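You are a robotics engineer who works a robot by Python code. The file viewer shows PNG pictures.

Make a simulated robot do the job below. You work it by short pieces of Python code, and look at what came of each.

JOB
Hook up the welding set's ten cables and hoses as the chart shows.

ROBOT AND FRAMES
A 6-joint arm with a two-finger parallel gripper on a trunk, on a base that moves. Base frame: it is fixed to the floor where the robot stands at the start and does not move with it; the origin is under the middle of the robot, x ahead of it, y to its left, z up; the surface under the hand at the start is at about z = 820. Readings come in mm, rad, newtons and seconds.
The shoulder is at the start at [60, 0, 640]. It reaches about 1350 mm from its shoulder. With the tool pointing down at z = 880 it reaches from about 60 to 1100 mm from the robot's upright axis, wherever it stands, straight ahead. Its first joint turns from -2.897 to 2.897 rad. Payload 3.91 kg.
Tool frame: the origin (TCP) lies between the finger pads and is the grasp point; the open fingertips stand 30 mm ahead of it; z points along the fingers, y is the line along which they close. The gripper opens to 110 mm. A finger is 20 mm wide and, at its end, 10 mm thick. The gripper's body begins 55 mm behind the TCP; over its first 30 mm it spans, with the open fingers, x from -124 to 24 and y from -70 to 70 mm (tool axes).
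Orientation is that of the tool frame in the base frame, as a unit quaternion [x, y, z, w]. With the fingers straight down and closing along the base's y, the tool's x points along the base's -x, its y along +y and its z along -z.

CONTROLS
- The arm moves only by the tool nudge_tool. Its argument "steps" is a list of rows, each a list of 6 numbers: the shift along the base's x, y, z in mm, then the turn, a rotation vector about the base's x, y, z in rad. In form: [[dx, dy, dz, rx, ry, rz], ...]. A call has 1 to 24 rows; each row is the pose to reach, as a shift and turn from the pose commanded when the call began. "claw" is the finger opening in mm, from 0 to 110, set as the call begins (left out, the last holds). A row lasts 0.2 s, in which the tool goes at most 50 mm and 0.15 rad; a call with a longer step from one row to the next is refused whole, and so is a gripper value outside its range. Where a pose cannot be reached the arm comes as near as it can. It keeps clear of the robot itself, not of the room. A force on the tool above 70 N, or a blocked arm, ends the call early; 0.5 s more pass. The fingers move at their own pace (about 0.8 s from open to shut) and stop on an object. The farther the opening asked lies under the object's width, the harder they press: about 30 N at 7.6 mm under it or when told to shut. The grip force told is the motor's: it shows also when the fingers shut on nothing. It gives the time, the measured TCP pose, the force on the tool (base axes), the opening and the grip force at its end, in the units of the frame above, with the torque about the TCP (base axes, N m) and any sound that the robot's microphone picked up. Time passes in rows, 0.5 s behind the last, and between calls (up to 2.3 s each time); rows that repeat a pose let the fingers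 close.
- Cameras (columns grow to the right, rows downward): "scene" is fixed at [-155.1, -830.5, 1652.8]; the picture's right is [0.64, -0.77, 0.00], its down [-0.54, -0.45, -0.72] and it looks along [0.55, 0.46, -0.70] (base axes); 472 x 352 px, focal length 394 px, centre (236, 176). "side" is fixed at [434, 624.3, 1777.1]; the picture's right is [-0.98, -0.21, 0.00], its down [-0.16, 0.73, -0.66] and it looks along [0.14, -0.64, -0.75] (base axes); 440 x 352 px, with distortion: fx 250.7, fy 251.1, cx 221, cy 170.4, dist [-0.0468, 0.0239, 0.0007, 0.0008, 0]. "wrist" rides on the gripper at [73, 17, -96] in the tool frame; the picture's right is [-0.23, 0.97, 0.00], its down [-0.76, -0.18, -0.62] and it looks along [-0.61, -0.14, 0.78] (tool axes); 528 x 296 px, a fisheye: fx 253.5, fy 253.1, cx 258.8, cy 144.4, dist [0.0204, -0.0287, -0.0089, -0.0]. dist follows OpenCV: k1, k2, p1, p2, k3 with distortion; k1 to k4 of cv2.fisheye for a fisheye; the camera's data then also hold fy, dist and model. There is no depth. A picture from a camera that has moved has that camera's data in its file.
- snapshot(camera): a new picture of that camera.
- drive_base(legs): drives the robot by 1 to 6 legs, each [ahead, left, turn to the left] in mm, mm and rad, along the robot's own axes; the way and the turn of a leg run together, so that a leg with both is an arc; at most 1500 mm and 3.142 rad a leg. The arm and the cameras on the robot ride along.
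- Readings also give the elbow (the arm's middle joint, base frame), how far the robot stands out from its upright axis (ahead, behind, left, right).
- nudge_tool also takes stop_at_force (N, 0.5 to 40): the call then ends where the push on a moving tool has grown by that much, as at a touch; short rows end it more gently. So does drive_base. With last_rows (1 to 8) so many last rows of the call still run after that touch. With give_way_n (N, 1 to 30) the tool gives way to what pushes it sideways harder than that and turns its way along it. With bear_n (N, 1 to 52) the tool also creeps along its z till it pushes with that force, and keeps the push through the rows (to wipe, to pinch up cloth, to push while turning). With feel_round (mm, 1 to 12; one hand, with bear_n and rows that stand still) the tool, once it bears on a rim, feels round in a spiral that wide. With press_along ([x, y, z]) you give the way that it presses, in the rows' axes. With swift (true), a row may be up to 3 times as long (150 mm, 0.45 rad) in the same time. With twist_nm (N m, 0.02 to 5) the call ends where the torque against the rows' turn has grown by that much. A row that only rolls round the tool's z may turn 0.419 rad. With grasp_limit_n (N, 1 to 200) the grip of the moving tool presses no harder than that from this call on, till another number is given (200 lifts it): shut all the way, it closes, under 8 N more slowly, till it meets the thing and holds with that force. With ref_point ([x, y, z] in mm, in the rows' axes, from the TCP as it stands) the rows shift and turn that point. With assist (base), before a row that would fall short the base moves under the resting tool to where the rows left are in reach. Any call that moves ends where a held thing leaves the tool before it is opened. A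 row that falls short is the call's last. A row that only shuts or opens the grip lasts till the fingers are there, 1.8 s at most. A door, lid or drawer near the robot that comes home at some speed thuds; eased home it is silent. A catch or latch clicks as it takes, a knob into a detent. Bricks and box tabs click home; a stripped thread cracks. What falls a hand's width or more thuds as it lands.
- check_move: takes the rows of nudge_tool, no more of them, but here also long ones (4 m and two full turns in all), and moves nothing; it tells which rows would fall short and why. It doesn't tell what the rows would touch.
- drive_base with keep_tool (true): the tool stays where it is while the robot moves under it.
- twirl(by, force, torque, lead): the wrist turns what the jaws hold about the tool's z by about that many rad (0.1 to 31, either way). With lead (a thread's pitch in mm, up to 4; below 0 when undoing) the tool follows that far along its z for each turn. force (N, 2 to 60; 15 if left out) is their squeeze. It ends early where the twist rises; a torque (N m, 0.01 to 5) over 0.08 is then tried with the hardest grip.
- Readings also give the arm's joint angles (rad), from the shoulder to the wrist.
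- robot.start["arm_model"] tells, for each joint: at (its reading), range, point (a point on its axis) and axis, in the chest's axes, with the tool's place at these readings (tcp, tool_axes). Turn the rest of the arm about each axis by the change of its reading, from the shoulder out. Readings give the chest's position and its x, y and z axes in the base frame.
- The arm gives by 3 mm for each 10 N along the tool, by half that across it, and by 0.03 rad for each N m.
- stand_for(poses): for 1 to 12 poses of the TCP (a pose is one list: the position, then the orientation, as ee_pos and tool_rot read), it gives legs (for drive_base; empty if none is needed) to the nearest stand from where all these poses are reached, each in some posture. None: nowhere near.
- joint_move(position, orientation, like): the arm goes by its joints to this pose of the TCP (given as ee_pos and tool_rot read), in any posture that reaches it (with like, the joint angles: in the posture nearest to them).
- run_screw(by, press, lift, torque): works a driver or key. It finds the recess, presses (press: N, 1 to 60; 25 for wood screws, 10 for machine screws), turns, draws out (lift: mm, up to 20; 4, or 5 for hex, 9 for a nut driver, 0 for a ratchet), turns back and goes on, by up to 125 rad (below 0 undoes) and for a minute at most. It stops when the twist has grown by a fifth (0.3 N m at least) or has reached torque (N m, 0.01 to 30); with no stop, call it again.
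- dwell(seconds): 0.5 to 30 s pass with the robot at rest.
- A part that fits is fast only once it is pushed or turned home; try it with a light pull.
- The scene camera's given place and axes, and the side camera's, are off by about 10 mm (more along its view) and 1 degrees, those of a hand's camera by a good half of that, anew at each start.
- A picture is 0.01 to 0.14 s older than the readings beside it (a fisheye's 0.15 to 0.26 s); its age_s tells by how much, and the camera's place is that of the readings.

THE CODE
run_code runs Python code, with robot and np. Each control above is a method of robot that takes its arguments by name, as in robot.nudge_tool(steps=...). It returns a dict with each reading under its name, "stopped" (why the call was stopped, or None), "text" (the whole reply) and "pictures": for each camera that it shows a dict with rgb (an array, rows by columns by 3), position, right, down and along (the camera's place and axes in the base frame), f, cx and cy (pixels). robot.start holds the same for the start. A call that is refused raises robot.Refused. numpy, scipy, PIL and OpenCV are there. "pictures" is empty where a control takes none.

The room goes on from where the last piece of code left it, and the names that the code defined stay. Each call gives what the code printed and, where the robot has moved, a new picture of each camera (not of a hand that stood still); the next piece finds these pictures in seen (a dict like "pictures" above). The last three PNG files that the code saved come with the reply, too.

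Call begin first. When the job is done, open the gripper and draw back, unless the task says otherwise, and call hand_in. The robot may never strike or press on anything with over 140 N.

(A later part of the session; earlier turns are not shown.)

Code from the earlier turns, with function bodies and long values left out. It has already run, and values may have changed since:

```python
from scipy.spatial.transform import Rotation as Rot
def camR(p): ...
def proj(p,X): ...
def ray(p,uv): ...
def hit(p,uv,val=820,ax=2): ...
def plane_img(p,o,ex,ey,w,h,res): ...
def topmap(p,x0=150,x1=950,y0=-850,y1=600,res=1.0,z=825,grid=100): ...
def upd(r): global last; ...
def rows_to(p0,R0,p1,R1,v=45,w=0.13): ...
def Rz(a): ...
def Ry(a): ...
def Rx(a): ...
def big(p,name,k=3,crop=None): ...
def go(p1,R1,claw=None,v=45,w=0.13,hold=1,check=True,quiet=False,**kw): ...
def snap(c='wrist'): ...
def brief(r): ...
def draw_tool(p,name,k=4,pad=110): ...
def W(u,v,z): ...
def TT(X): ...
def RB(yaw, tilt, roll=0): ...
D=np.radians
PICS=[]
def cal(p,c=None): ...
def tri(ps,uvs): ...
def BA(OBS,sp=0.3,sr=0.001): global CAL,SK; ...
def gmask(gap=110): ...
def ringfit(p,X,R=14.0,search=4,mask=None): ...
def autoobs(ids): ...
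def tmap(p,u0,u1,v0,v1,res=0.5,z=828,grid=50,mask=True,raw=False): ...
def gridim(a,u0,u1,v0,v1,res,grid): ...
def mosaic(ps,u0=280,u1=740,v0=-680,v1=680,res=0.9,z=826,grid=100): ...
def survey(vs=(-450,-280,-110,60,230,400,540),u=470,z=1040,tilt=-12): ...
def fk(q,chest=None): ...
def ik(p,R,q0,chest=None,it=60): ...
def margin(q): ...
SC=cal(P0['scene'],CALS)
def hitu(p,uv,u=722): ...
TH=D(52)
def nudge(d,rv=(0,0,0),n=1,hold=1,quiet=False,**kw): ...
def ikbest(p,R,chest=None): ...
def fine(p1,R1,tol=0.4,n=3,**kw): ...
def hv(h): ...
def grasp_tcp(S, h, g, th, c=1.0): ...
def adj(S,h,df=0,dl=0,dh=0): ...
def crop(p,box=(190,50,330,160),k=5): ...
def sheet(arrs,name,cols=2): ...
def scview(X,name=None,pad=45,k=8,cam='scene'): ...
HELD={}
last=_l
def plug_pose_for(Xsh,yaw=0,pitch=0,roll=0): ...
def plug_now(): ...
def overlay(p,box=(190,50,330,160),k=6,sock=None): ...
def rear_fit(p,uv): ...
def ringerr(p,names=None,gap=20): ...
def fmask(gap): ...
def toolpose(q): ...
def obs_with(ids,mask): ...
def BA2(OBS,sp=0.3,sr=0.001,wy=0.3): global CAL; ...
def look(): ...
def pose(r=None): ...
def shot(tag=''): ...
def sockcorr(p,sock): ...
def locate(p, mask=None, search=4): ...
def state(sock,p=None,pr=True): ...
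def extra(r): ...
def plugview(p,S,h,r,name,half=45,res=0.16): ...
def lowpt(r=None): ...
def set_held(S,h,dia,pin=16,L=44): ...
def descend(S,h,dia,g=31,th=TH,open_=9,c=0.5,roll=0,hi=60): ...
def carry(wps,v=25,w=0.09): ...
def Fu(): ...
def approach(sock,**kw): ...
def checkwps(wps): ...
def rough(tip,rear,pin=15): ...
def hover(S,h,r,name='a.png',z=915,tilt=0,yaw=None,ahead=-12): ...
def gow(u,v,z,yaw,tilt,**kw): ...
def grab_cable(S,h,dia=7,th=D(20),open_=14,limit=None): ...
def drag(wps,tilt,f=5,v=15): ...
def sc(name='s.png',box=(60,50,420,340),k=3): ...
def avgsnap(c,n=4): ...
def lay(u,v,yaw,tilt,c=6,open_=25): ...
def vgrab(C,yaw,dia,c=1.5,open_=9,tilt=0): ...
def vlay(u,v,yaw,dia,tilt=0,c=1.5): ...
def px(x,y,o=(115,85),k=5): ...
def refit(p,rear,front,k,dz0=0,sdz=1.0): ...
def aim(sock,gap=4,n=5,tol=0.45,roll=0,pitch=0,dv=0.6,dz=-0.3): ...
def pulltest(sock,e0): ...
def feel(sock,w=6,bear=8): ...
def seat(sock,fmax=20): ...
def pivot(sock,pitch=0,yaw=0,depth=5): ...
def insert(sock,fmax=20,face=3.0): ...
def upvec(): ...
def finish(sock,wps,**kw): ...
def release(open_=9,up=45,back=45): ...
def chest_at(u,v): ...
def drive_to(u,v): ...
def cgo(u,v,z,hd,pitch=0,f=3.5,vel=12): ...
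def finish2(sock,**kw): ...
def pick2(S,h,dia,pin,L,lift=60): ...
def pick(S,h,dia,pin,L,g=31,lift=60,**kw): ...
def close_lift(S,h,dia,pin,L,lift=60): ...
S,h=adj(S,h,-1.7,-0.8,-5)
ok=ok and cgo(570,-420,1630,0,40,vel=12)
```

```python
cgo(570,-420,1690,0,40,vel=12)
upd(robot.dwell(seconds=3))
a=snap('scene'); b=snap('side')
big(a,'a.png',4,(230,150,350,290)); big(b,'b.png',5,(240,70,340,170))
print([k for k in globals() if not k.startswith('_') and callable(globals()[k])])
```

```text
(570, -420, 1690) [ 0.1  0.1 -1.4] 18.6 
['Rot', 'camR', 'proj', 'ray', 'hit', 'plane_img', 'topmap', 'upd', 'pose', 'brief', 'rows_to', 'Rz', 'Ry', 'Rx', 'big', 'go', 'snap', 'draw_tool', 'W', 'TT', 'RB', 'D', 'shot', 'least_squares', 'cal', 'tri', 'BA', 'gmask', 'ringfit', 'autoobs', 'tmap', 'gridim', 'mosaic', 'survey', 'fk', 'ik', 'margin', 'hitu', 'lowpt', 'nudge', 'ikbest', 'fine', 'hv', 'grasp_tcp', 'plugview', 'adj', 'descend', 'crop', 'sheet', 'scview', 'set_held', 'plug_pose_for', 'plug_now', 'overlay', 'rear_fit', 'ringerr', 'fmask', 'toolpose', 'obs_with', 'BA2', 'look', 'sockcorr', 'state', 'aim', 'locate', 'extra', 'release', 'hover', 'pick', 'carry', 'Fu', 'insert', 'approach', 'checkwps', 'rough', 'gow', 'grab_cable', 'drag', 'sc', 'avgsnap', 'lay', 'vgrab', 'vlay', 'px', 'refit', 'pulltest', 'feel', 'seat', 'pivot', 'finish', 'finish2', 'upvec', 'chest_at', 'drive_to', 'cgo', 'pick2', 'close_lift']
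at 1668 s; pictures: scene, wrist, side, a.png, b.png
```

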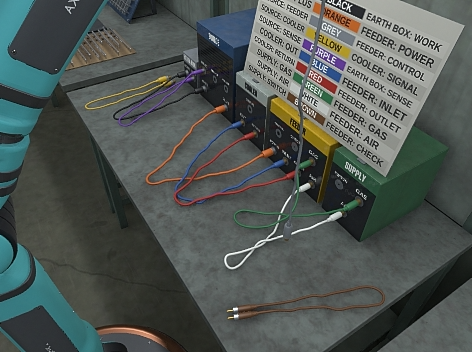

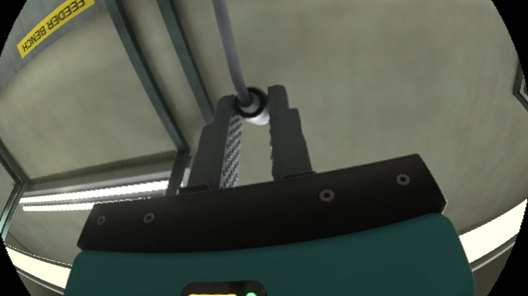

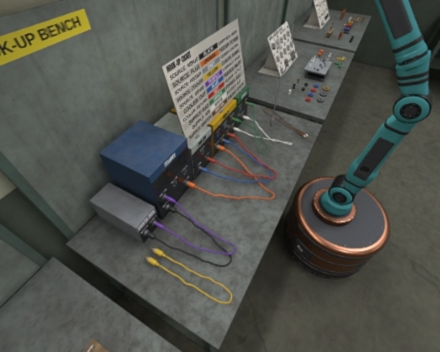

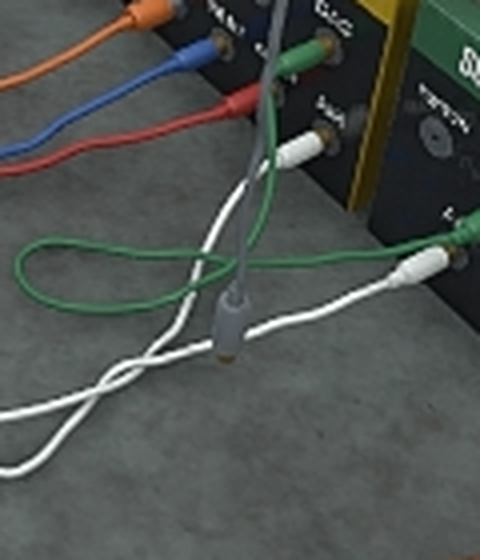

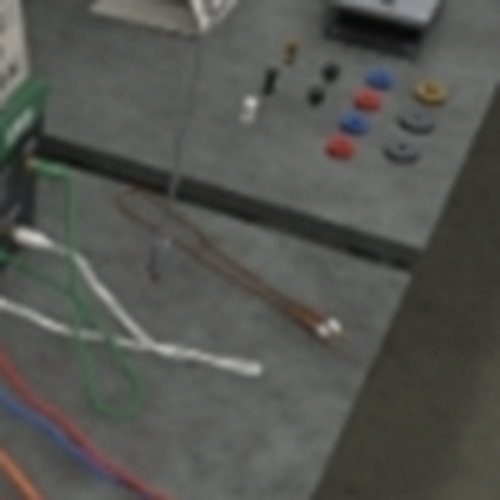

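```python
def tri2(ua,ub):
    A=np.zeros((3,3));B=np.zeros(3)
    for p,u in ((SC,ua),(SIDE,ub)):
        d=ray(p,u)[0]; d=d/np.linalg.norm(d); M=np.eye(3)-np.outer(d,d); A+=M; B+=M@np.array(p['position'])
    return np.linalg.solve(A,B)
SIDE=globals().get('SD',b)
print(TT(tri2((230+225/4,150+360/4),(240+155/5,70+280/5))))
```

```text
[ 541.679 -414.129  861.263]
at 1668 s; pictures: none, as the robot has not moved
```

```python
def chk(u,v,z,hd,pitch):
    p0,R0=pose(); P,R=plug_pose_for(W(u,v,z),D(hd),D(pitch))
    t=robot.check_move(steps=[list(P-p0)+list(Rot.from_matrix(R@R0.T).as_rotvec())])['text']; q=ikbest(P,R)
    print((u,v,z,hd,pitch),t[:90],None if q is None else np.round(q,2))
for a in [(540,-420,1750,0,40),(540,-420,1760,0,55),(520,-420,1790,0,60),(640,-420,1700,0,55),(660,-420,1680,0,50),(660,-220,1660,0,45)]: chk(*a)
print(last['joint angles'])
```

```text
(540, -420, 1750, 0, 40) every row is in reach [ 0.44 -0.07  0.    0.63  0.17  0.98 -0.09]
(540, -420, 1760, 0, 55) every row is in reach [ 0.43 -0.18  0.    0.91  0.24  0.54 -0.17]
(520, -420, 1790, 0, 60) every row is in reach [ 0.43 -0.17  0.    0.88  0.27  0.49 -0.19]
(640, -420, 1700, 0, 55) every row is in reach [ 0.39 -0.13  0.    1.03  0.25  0.37 -0.21]
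(660, -420, 1680, 0, 50) every row is in reach [ 0.39 -0.1   0.    1.01  0.21  0.46 -0.16]
(660, -220, 1660, 0, 45) every row is in reach [-0.11 -0.06  0.    0.96 -0.7   0.66  0.54]
[0.424, -0.175, 0.0, 0.929, 0.182, 0.773, -0.126]
at 1668 s; pictures: scene, wrist, side
```

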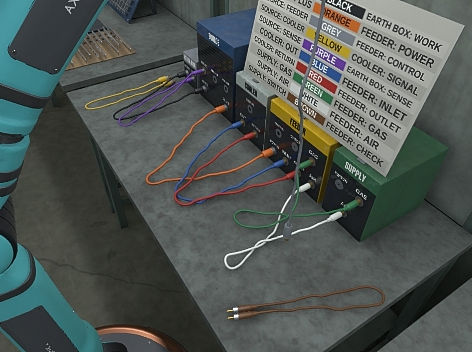

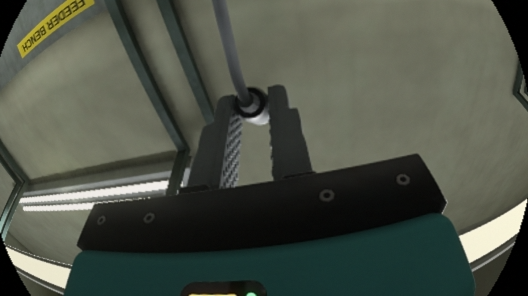

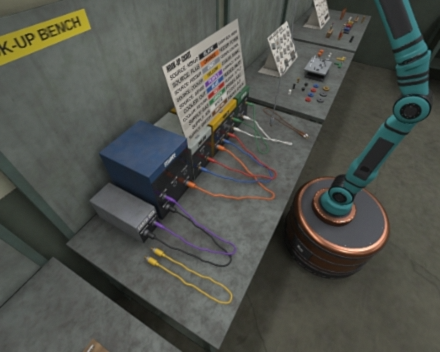

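```python
cgo(520,-420,1785,0,52,vel=12)
drive_to(-25,30)
upd(robot.dwell(seconds=2)); print(last['finger_gap'],last['wrist_force'],extra(last))
sc('s.png',(100,0,400,300),3)
```

```text
(520, -420, 1785) [-0.3 -0.3 -0.7] 18.6 
[-14.1, 36.2, -0.002] [-24.227  30.369   0.   ] None 
18.4 [-0.8, -0.4, -1.5]
at 1679 s; pictures: scene, wrist, side, s.png
```

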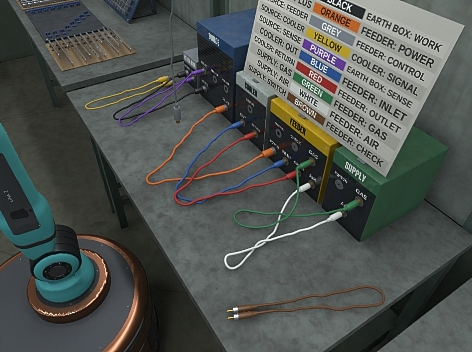

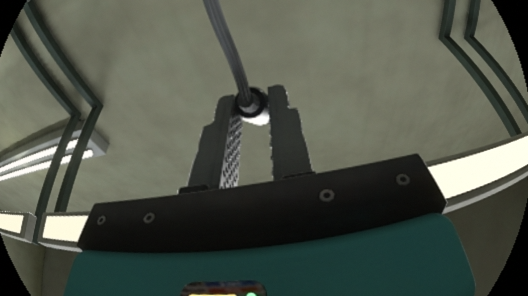

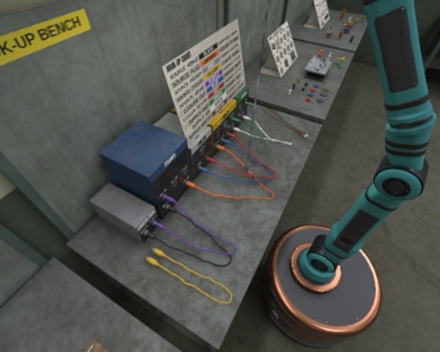

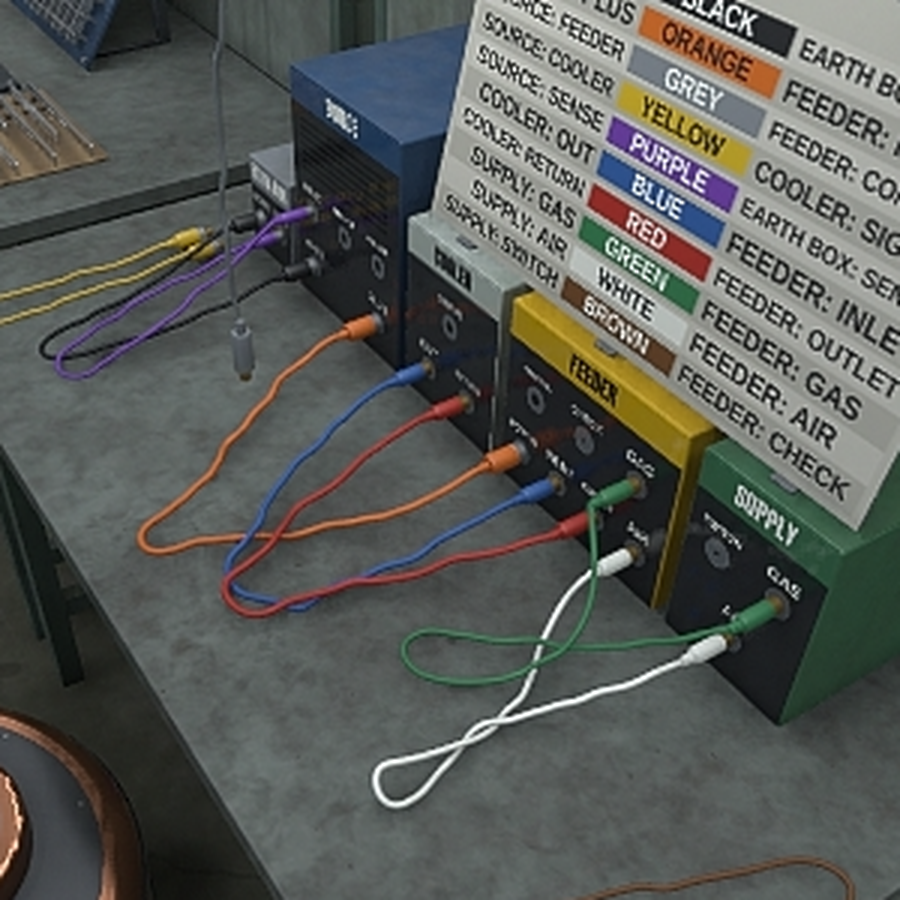

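```python
ok=cgo(560,225,1770,0,52,vel=12) and cgo(635,225,1700,0,45,vel=10)
upd(robot.dwell(seconds=3))
a=snap('scene'); b=snap('side')
big(a,'a.png',4,(130,20,270,160)); big(b,'b.png',4,(140,110,280,270))
```

```text
(560, 225, 1770) [ 0.2  0.1 -1.1] 18.4 
(635, 225, 1700) [ 0.3 -0.3 -1.1] 18.7
at 1700 s; pictures: scene, wrist, side, a.png, b.png
```

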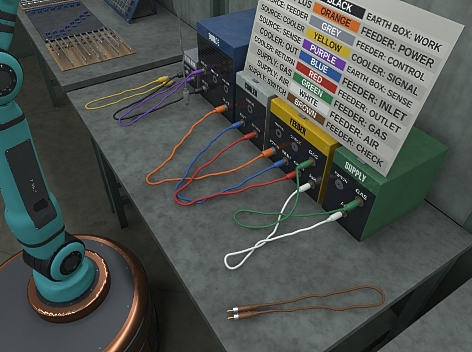

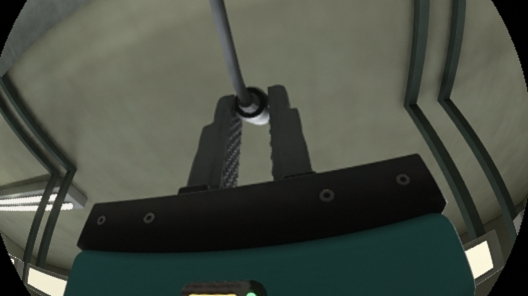

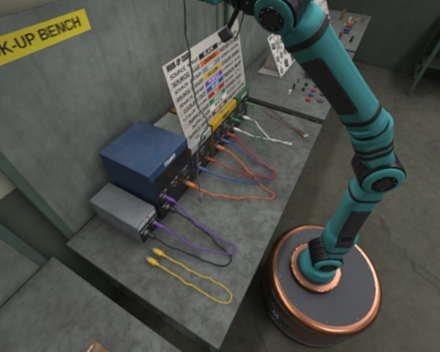

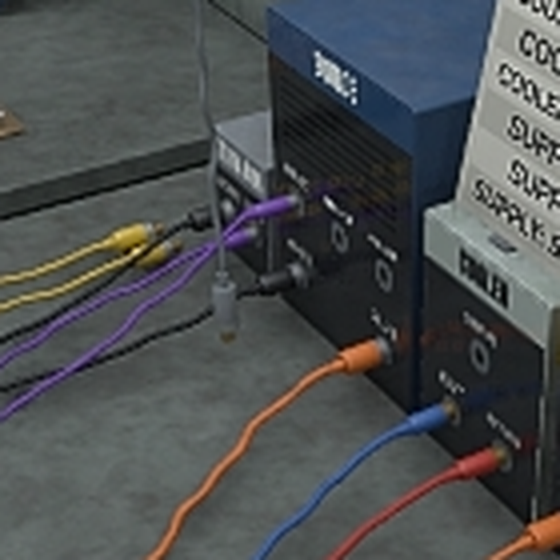

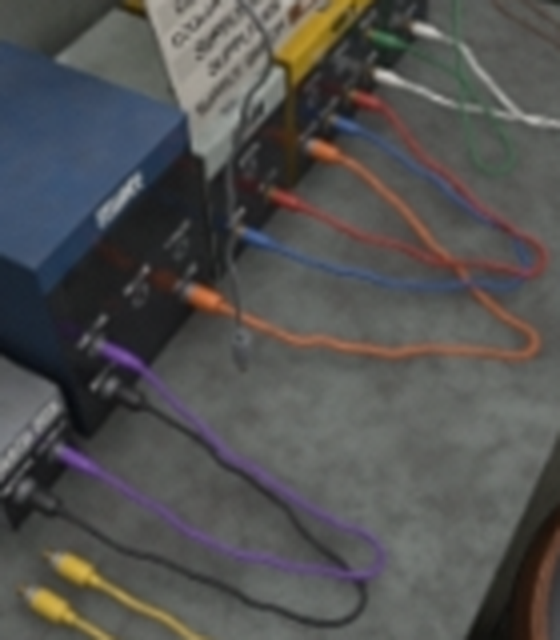

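```python
print(TT(tri2((130+228/4-.4,20+340/4-.4),(140+243/4-.4,110+372/4-.4))))
ok=cgo(635,228,1645,0,40,vel=6) and cgo(585,228,1605,0,38,vel=8) and cgo(520,228,1550,0,33,vel=8)
a=snap('scene'); b=snap('side')
big(a,'a.png',4,(110,0,270,170)); big(b,'b.png',4,(140,90,290,270))
```

```text
[606.951 238.435 872.703]
(635, 228, 1645) [-0.4 -0.3 -1.9] 18.5 
(585, 228, 1605) [ 0.1 -0.2 -0.1] 18.5 
(520, 228, 1550) [-0.2  0.6 -0.6] 18.5
at 1711 s; pictures: scene, wrist, side, a.png, b.png
```

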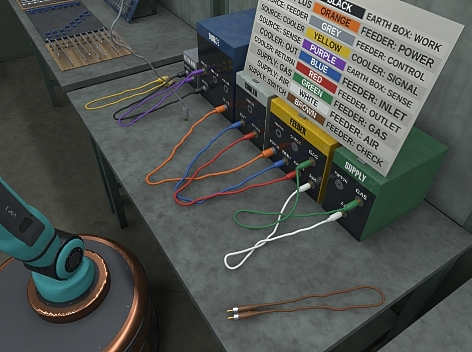

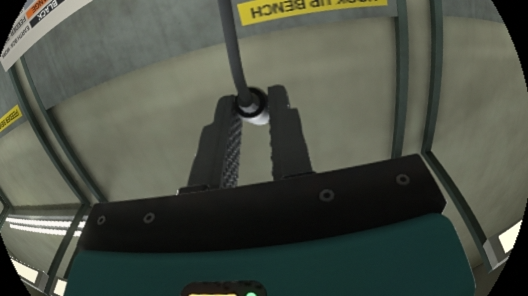

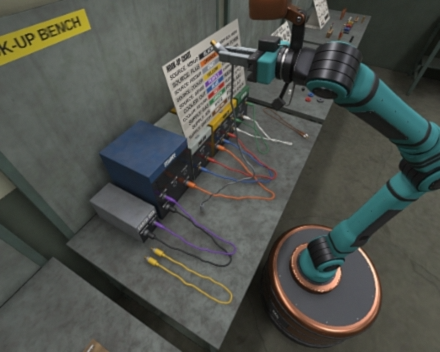

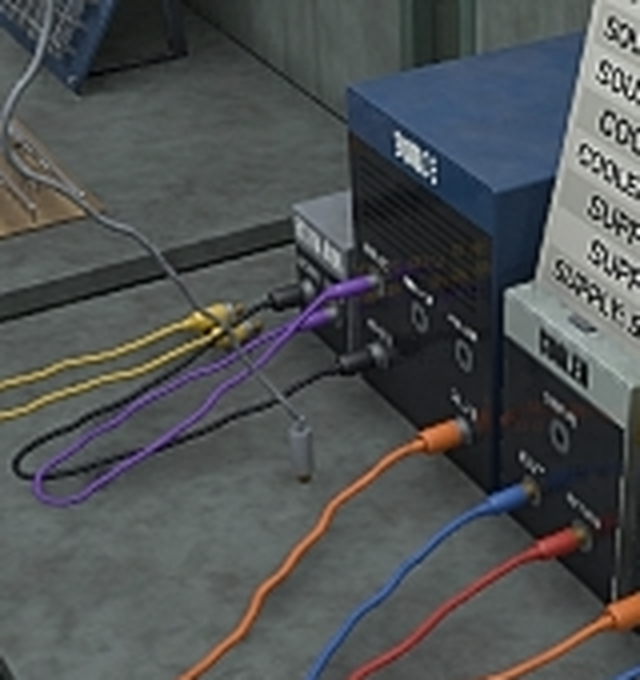

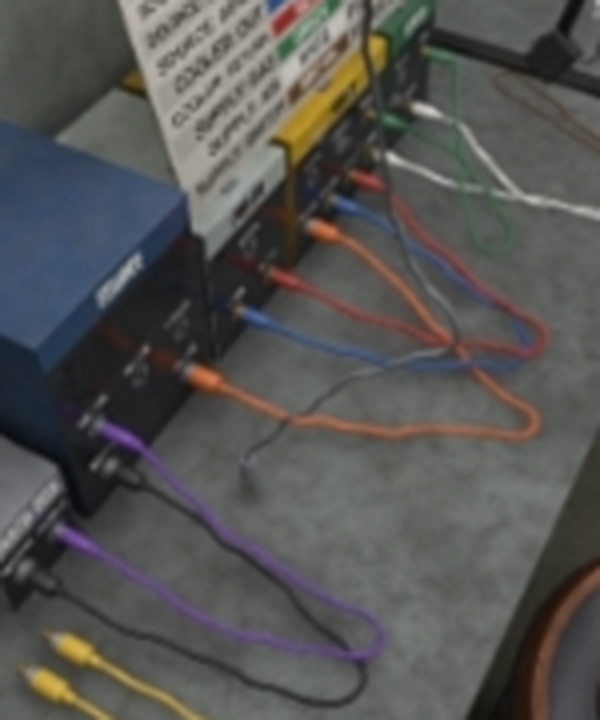

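```python
ok=cgo(440,228,1540,0,33,vel=8)
a=snap('scene'); b=snap('side')
big(a,'a.png',4,(90,0,250,170)); big(b,'b.png',4,(140,90,290,270))
```

```text
(440, 228, 1540) [-0.4 -0.8 -0.4] 18.5
at 1715 s; pictures: scene, wrist, side, a.png, b.png
```

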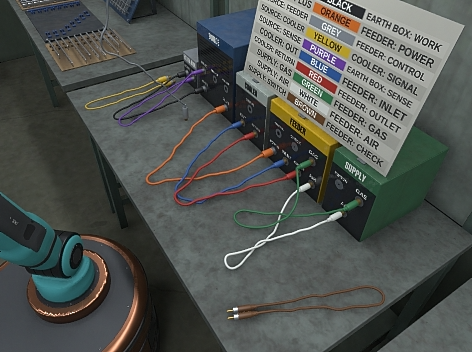

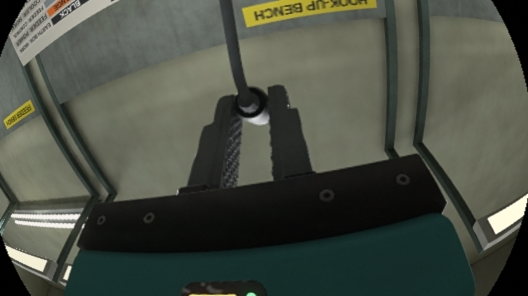

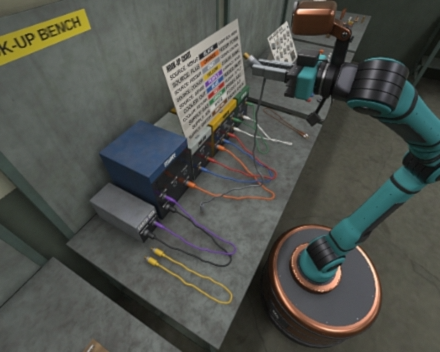

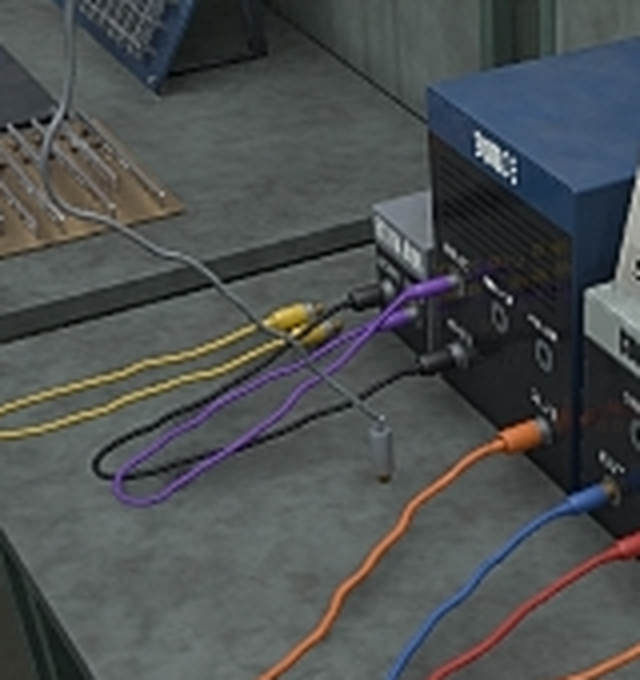

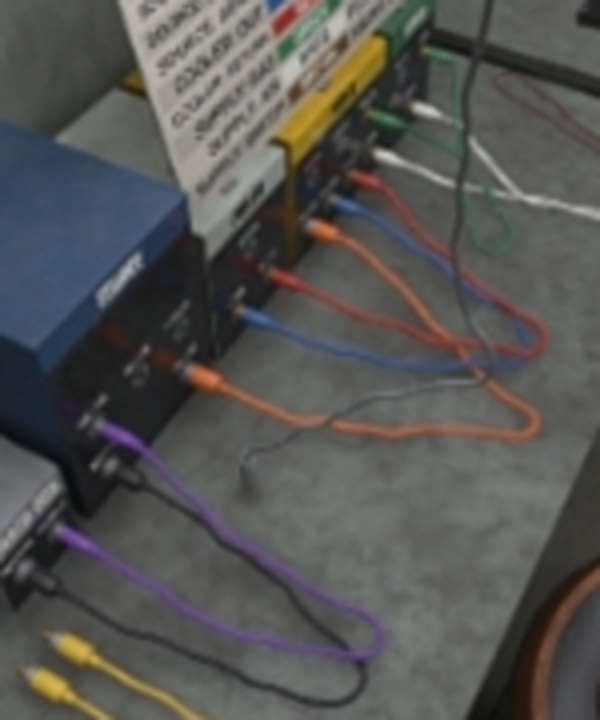

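```python
ok=cgo(410,228,1580,0,33,vel=6)
a=snap('scene'); b=snap('side')
big(a,'a.png',4,(90,0,250,170)); big(b,'b.png',4,(140,90,290,270))
```

```text
(410, 228, 1580) [-1.6  0.3 -0.8] 18.7
at 1718 s; pictures: scene, wrist, side, a.png, b.png
```

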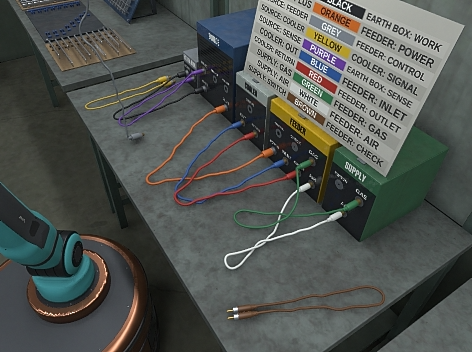

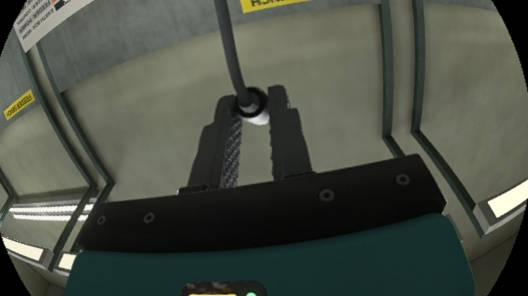

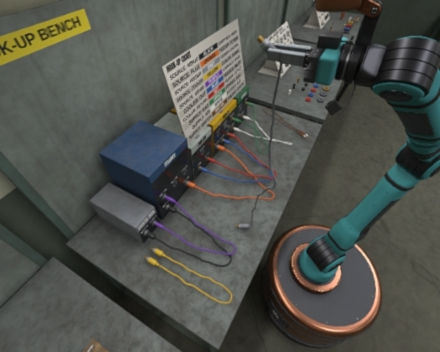

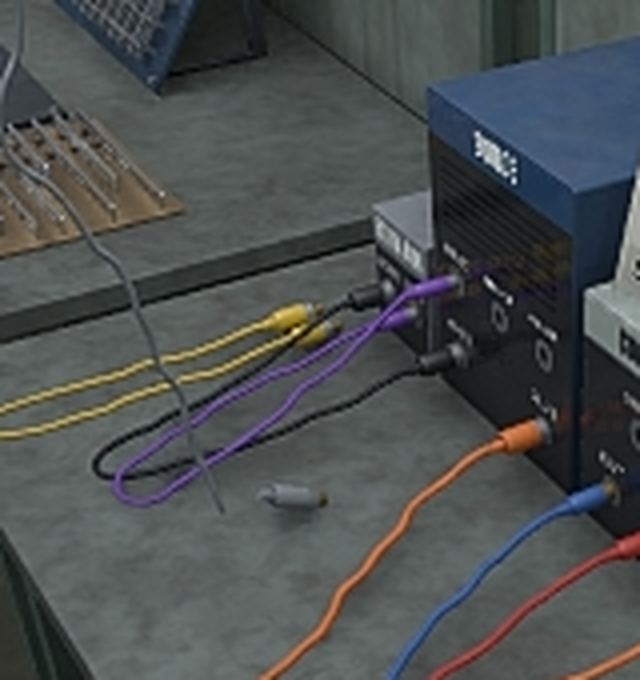

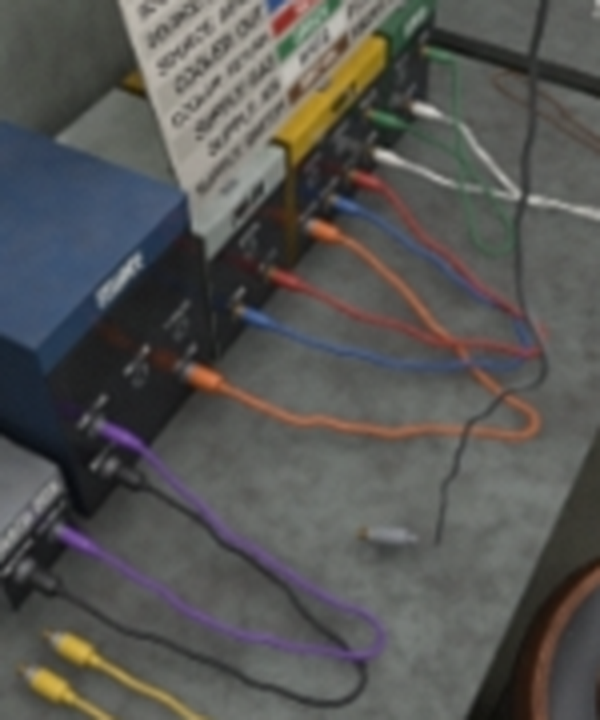

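```python
print(extra(last))
upd(robot.dwell(seconds=2)); print(extra(last),last['wrist_force'])
a=snap('scene'); b=snap('side')
big(a,'a.png',5,(70,50,210,190)); big(b,'b.png',5,(180,150,320,290))
```

```text
[-0.3, -0.6, -0.7]
at 1723 s; pictures: scene, wrist, side, a.png, b.png
```

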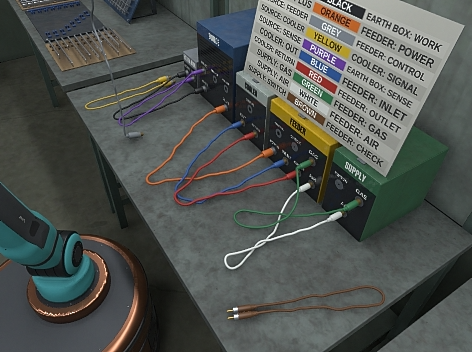

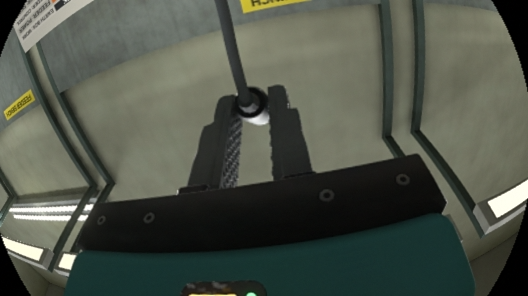

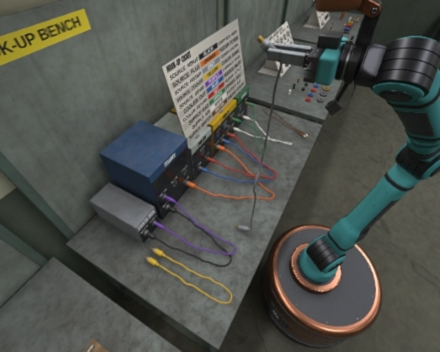

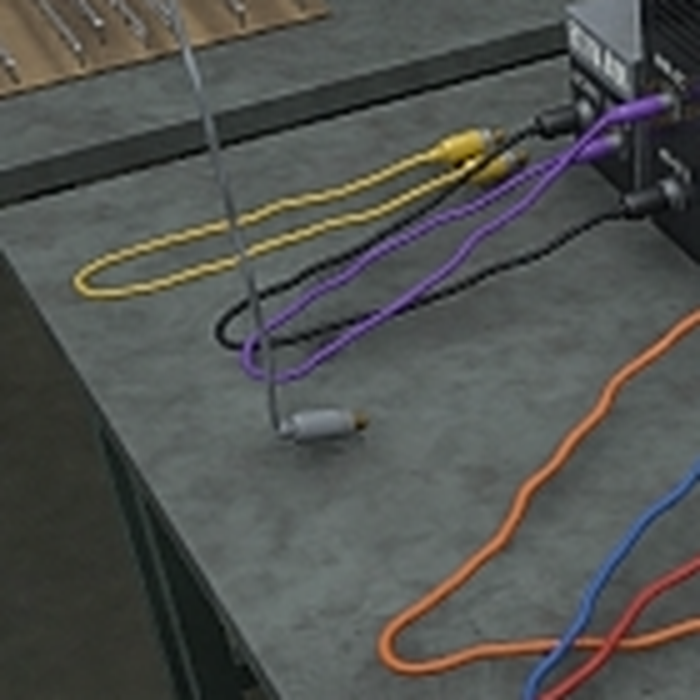

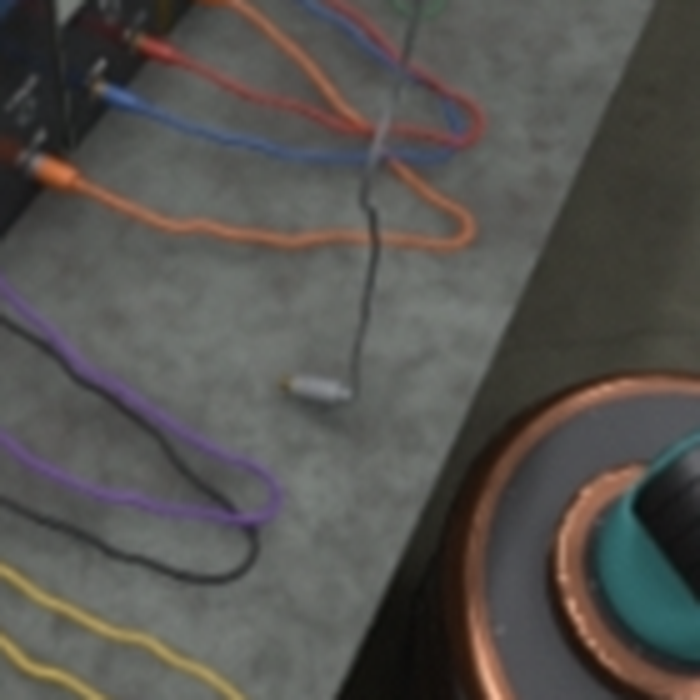

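```python
ok=cgo(420,130,1520,0,30,vel=12) and cgo(440,0,1420,0,22,vel=14) and cgo(460,-100,1300,0,15,vel=14)
upd(robot.dwell(seconds=1))
a=snap('scene'); b=snap('side')
big(a,'a.png',3,(50,30,330,260)); big(b,'b.png',4,(150,90,320,290))
```

```text
(420, 130, 1520) [ 0.2 -0.6 -0.1] 18.4 
(440, 0, 1420) [ 0.8 -0.2 -0.2] 18.4 
(460, -100, 1300) [-1.  -0.1  0.1] 18.4
at 1747 s; pictures: scene, wrist, side, a.png, b.png
```

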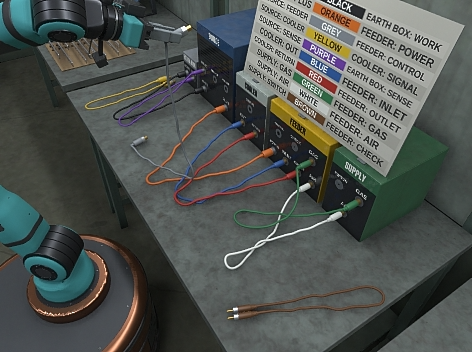

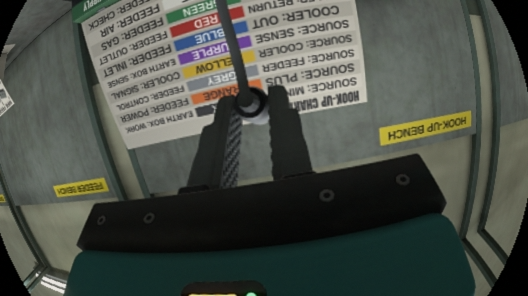

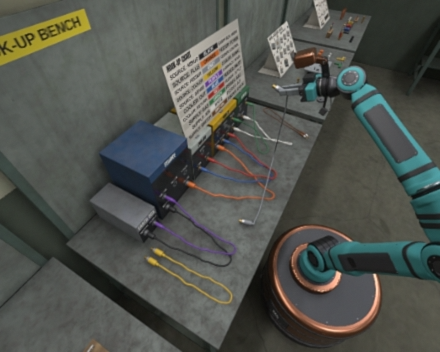

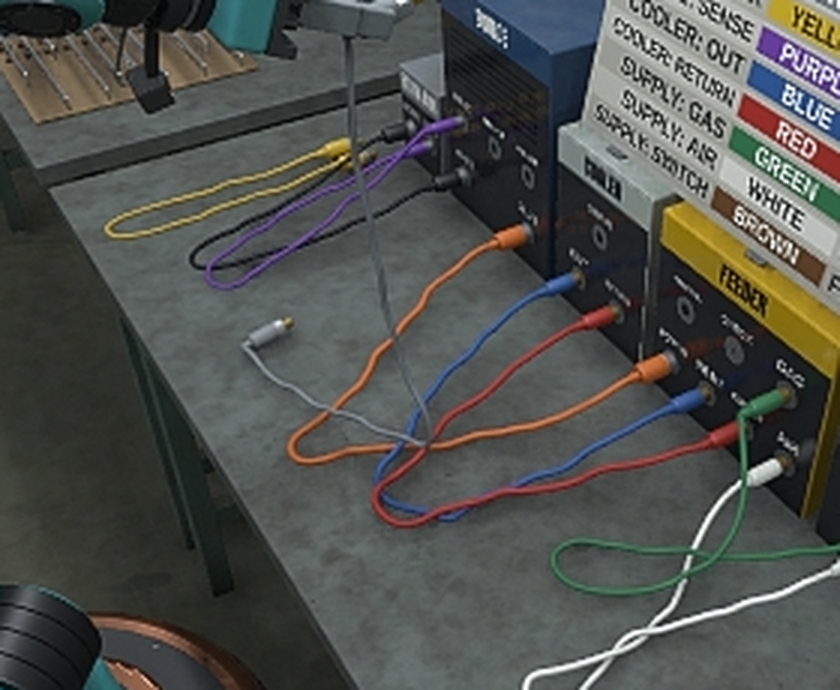

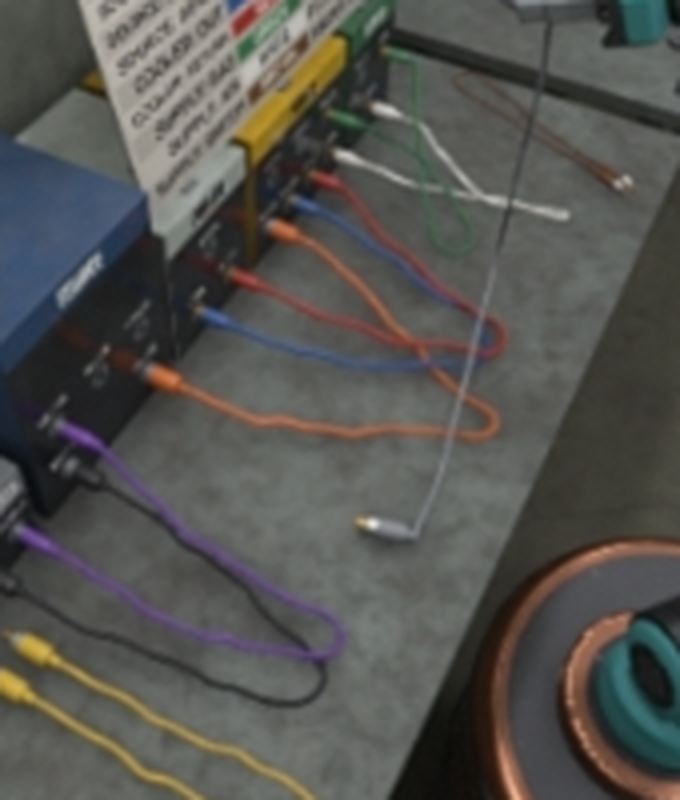

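```python
ok=cgo(520,-136,1190,0,8,vel=14) and cgo(590,-136,1060,0,0,vel=14) and cgo(640,-136,960,0,0,vel=14)
if ok:
    o=approach('F_CONTROL',dz=0); o.save('b.png')
sc('s.png',(90,60,330,260),3)
```

```text
(520, -136, 1190) [-0.3 -0.4 -0.1] 18.4 
(590, -136, 1060) [-0.1  0.3 -1. ] 18.4 
(640, -136, 960) [ 0.6 -0.7  0. ] 18.4 
  tip du -4.0 dv 0.60 dz -0.05 | gap 16.5 | yaw -0.1 pitch 0.1 | n 7 | F [-0.3  0.1 -0.4] M [ 0.02 -0.02 -0.04] grip 18.4
at 1775 s; pictures: scene, wrist, side, b.png, s.png
```

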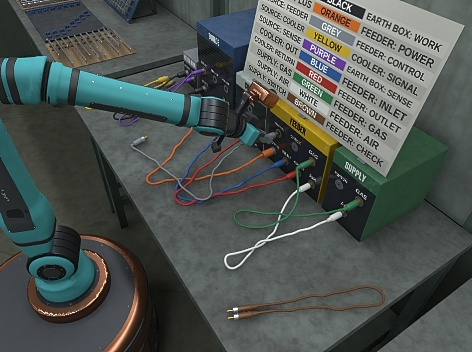

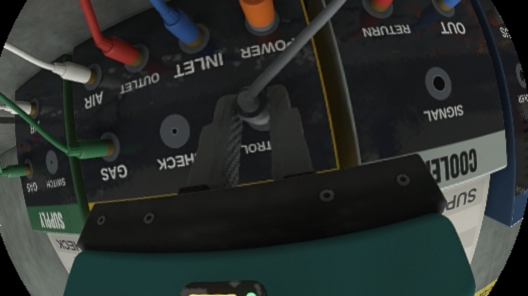

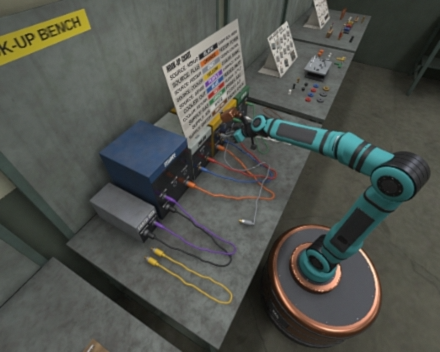

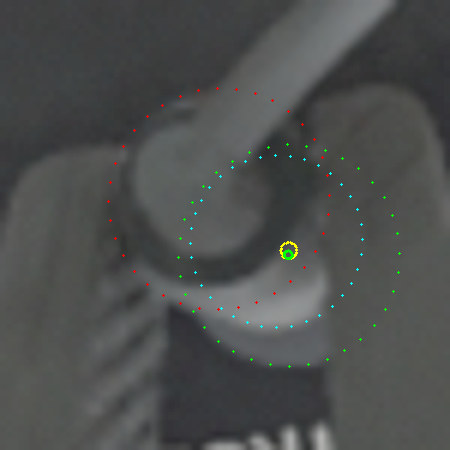

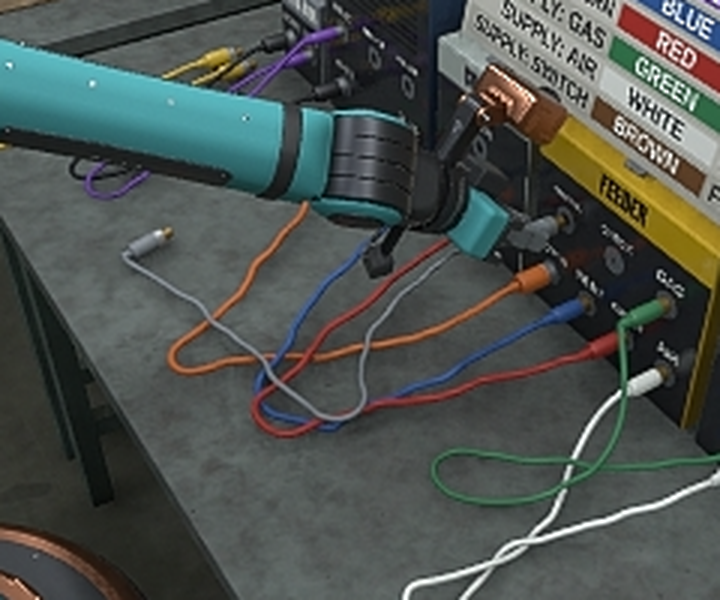

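```python
print(finish2('F_CONTROL',dz=0))
```

```text
tip du -4.0 dv 0.58 dz -0.03 | gap 16.5 | yaw -0.1 pitch 0.1 | n 7 | F [ 0.4 -0.2 -0.4] M [-0.01  0.02 -0.03] grip 18.4 
  tip du 4.0 dv 0.97 dz -0.17 | gap 8.5 | yaw -0.0 pitch 0.1 | n 7 | F [-4.8  1.1  0.3] M [0.02 0.1  0.06] grip 18.4 
  tip du 6.7 dv 0.97 dz -0.14 | gap 5.8 | yaw 0.1 pitch -0.2 | n 6 | F [-7.7  2.  -0.6] M [0.02 0.16 0.11] grip 18.4 
  tip du 10.1 dv 0.99 dz -0.13 | gap 2.4 | yaw 0.1 pitch -0.3 | n 6 | F [-9.9  1.6 -1.6] M [0.02 0.2  0.03] grip 18.4 
  tip du 11.4 dv 0.97 dz -0.14 | gap 1.1 | yaw -0.1 pitch -0.3 | n 6 | F [-10.1   0.5   0. ] M [-0.    0.18  0.07] grip 18.4 heard: snap
  tip du 12.1 dv 0.97 dz -0.16 | gap 0.4 | yaw 0.1 pitch -0.5 | n 6 | F [-12.6   1.8  -2.1] M [-0.    0.31  0.08] grip 18.4 
  tip du 12.0 dv 0.94 dz -0.01 | gap 0.5 | yaw 0.1 pitch 0.2 | n 6 | F [ 7.5  1.8 -1.2] M [ 0.02 -0.04  0.12] grip 18.4 
SEATED F_CONTROL pull 7.5 moved -0.07
released after push -7.3  [0.3, -0.3, 0.1]
True
at 1792 s; pictures: scene, wrist, side
```

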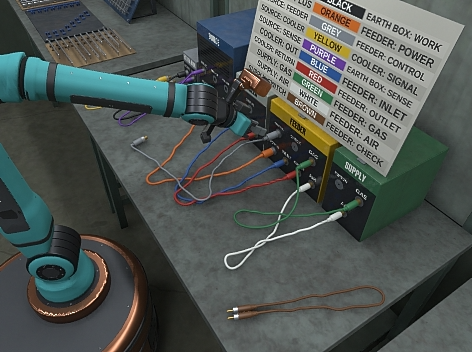

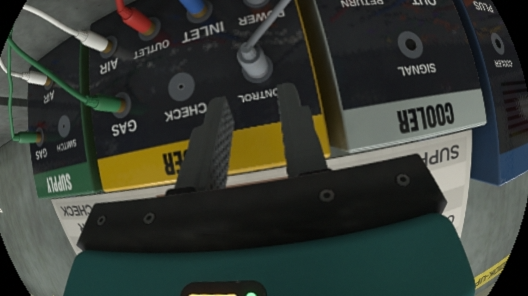

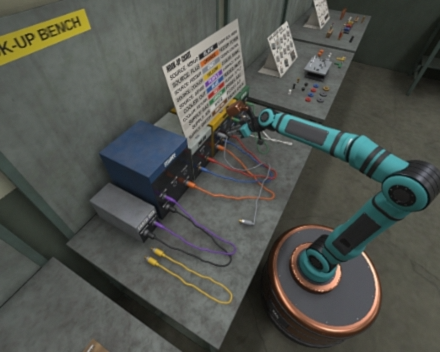

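```python
gow(520,-100,1060,0,25)
S,h=rough((147,137),(134,146),12.5)
gow(430,150,1000,5,0)
hover(S,h,10,'a.png',z=920); print(last['joint angles'])
sc('s.png',(90,100,210,200),6)
```

```text
[420. 190.] 22
[-0.03, -0.323, 0.0, 2.147, -0.003, 1.318, -0.063]
at 1798 s; pictures: scene, wrist, side, a.png, s.png
```

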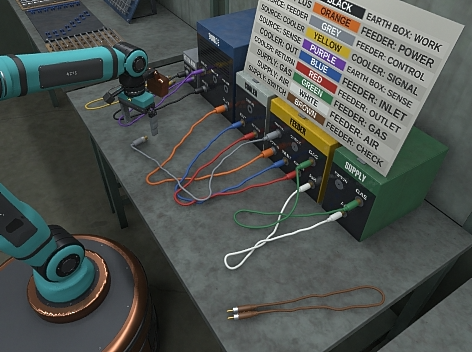

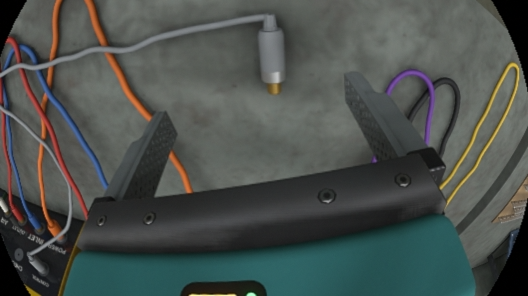

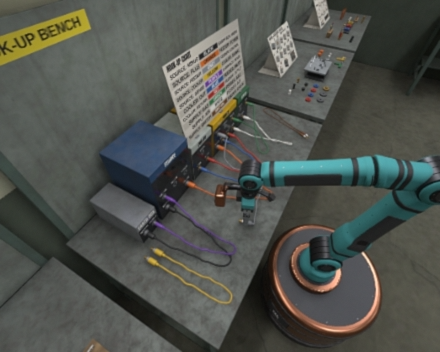

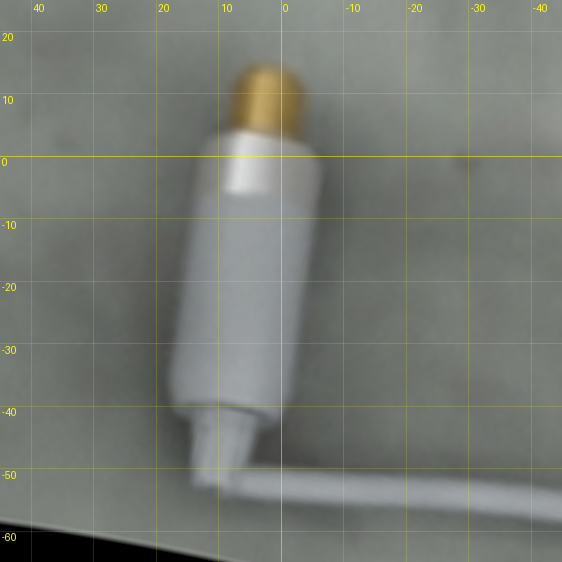

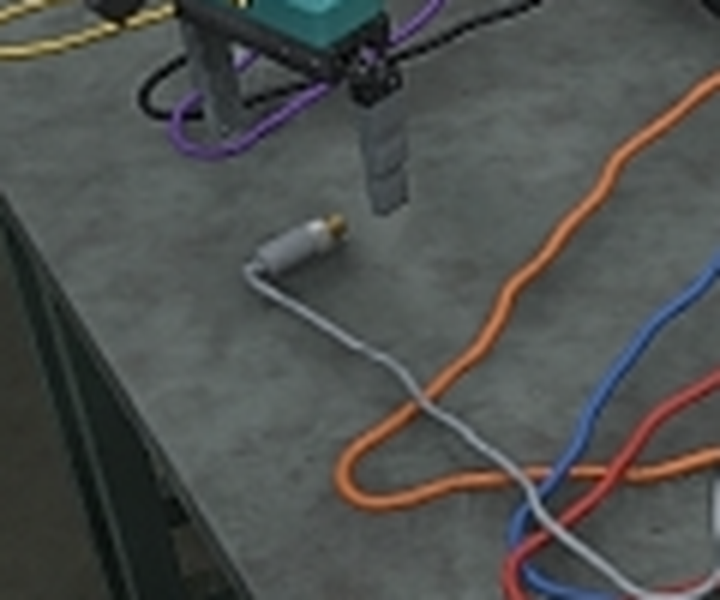

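```python
S,h=adj(S,h,0.6,2.9,-8.3)
R=RB(h,TH); P=grasp_tcp(S,h,29,TH,0.5); q=ikbest(P,R); print(np.round(q,2),margin(q))
if margin(q)<0.25:
    nudge([0,0,60],n=3,quiet=True); drive_to(-110,30); q=ikbest(P,R); print(np.round(q,2),margin(q))
print(pick(S,h,20.1,12.2,42,g=30,c=0.5,open_=11))
```

```text
[-0.17 -0.63  0.    2.61 -0.58  0.33  0.7 ] -0.04076788862211966
[-95.6, 59.4, -0.007] [-108.939   28.284    0.   ] None 
[-0.04 -0.46  0.    2.52 -0.41  0.19  0.47] 0.04331528100503901
err [ 0.273 -0.491 -1.63 ] low -1.1 F [0.1, 0.5, 0.6] [-0.02, 0.04, 0.02] q [-0.03, -0.468, 0.0, 2.529, -0.398, 0.182, 0.445]
low -1.1
held [-16.656   0.7    49.586] 52.26786052749593
gap 18.5 29.5 [-0.3, 0.1, -0.2] 
True
at 1812 s; pictures: scene, wrist, side, a.png
```

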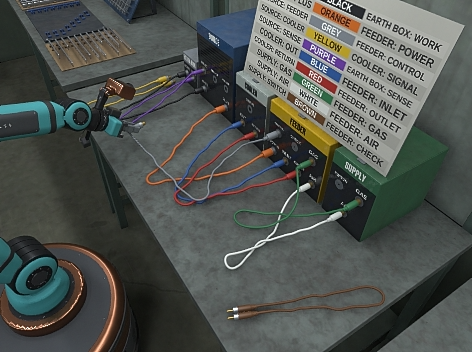

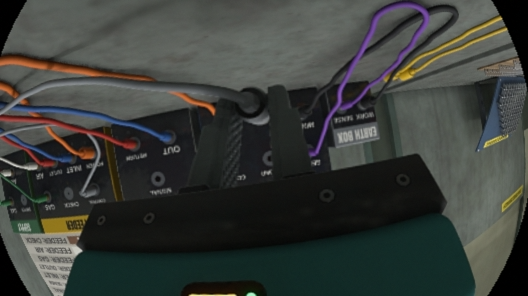

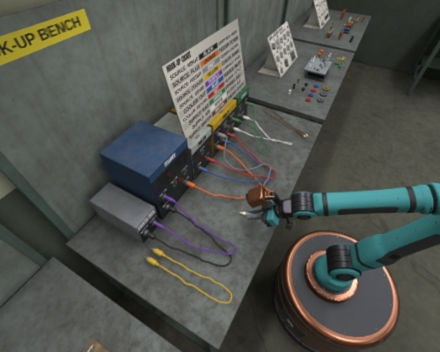

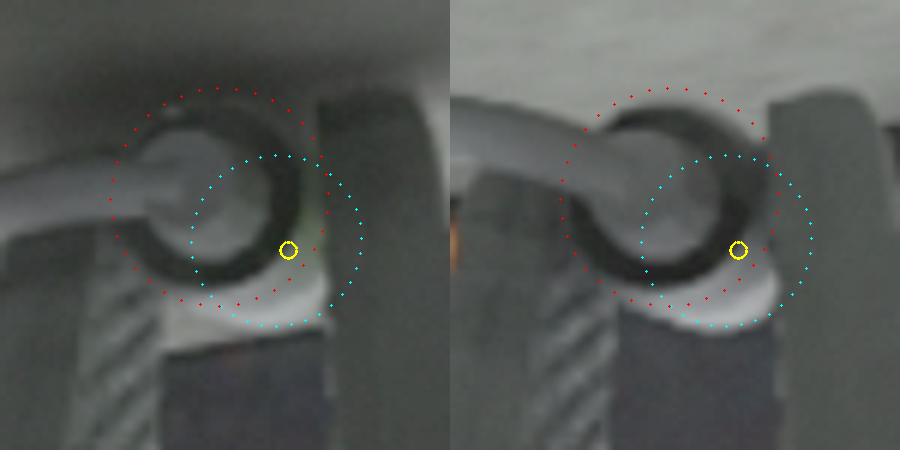

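```python
HELD['sh']+=upvec()*0.3
print(finish('FEEDER',[(470,210,980,8),(590,233,975,0),(655,233,955,0)],dz=0))
```

```text
tip du -4.5 dv 0.95 dz 0.08 | gap 16.7 | yaw 0.3 pitch -0.0 | n 5 | F [-0.3  0.  -0.6] M [ 0.    0.02 -0.01] grip 18.5 
  tip du 5.1 dv 0.94 dz 0.04 | gap 7.1 | yaw -0.1 pitch 0.1 | n 5 | F [-4.5  1.  -0.2] M [-0.01  0.04  0.09] grip 18.5 
  tip du 7.8 dv 0.84 dz 0.04 | gap 4.4 | yaw -0.1 pitch 0.0 | n 4 | F [-8.1  0.7  0.2] M [0.   0.13 0.05] grip 18.5 
  tip du 9.4 dv 0.94 dz 0.03 | gap 2.8 | yaw -0.2 pitch -0.2 | n 4 | F [-13.8  -0.9  -0.1] M [-0.01  0.25 -0.02] grip 18.5 
  tip du 12.1 dv 0.87 dz 0.05 | gap 0.1 | yaw -0.1 pitch -0.1 | n 5 | F [-10.   -0.3  -0.4] M [0.01 0.16 0.01] grip 18.5 heard: snap
  tip du 13.2 dv 0.86 dz 0.06 | gap -1.0 | yaw -0.2 pitch -0.1 | n 5 | F [-10.8  -1.1  -0.6] M [-0.03  0.15 -0.11] grip 18.5 
  tip du 13.5 dv 0.83 dz 0.12 | gap -1.3 | yaw -0.2 pitch 0.0 | n 5 | F [-17.3  -1.6  -1.1] M [-0.06  0.24 -0.01] grip 18.5 
  tip du 13.3 dv 0.82 dz 0.08 | gap -1.1 | yaw 0.0 pitch 0.5 | n 4 | F [3.6 1.5 1.2] M [ 0.06 -0.12  0.09] grip 18.5 
SEATED FEEDER pull 3.6 moved -0.23
released after push -8.6  [-0.2, -0.3, 0.9]
True
at 1840 s; pictures: scene, wrist, side, b.png
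```

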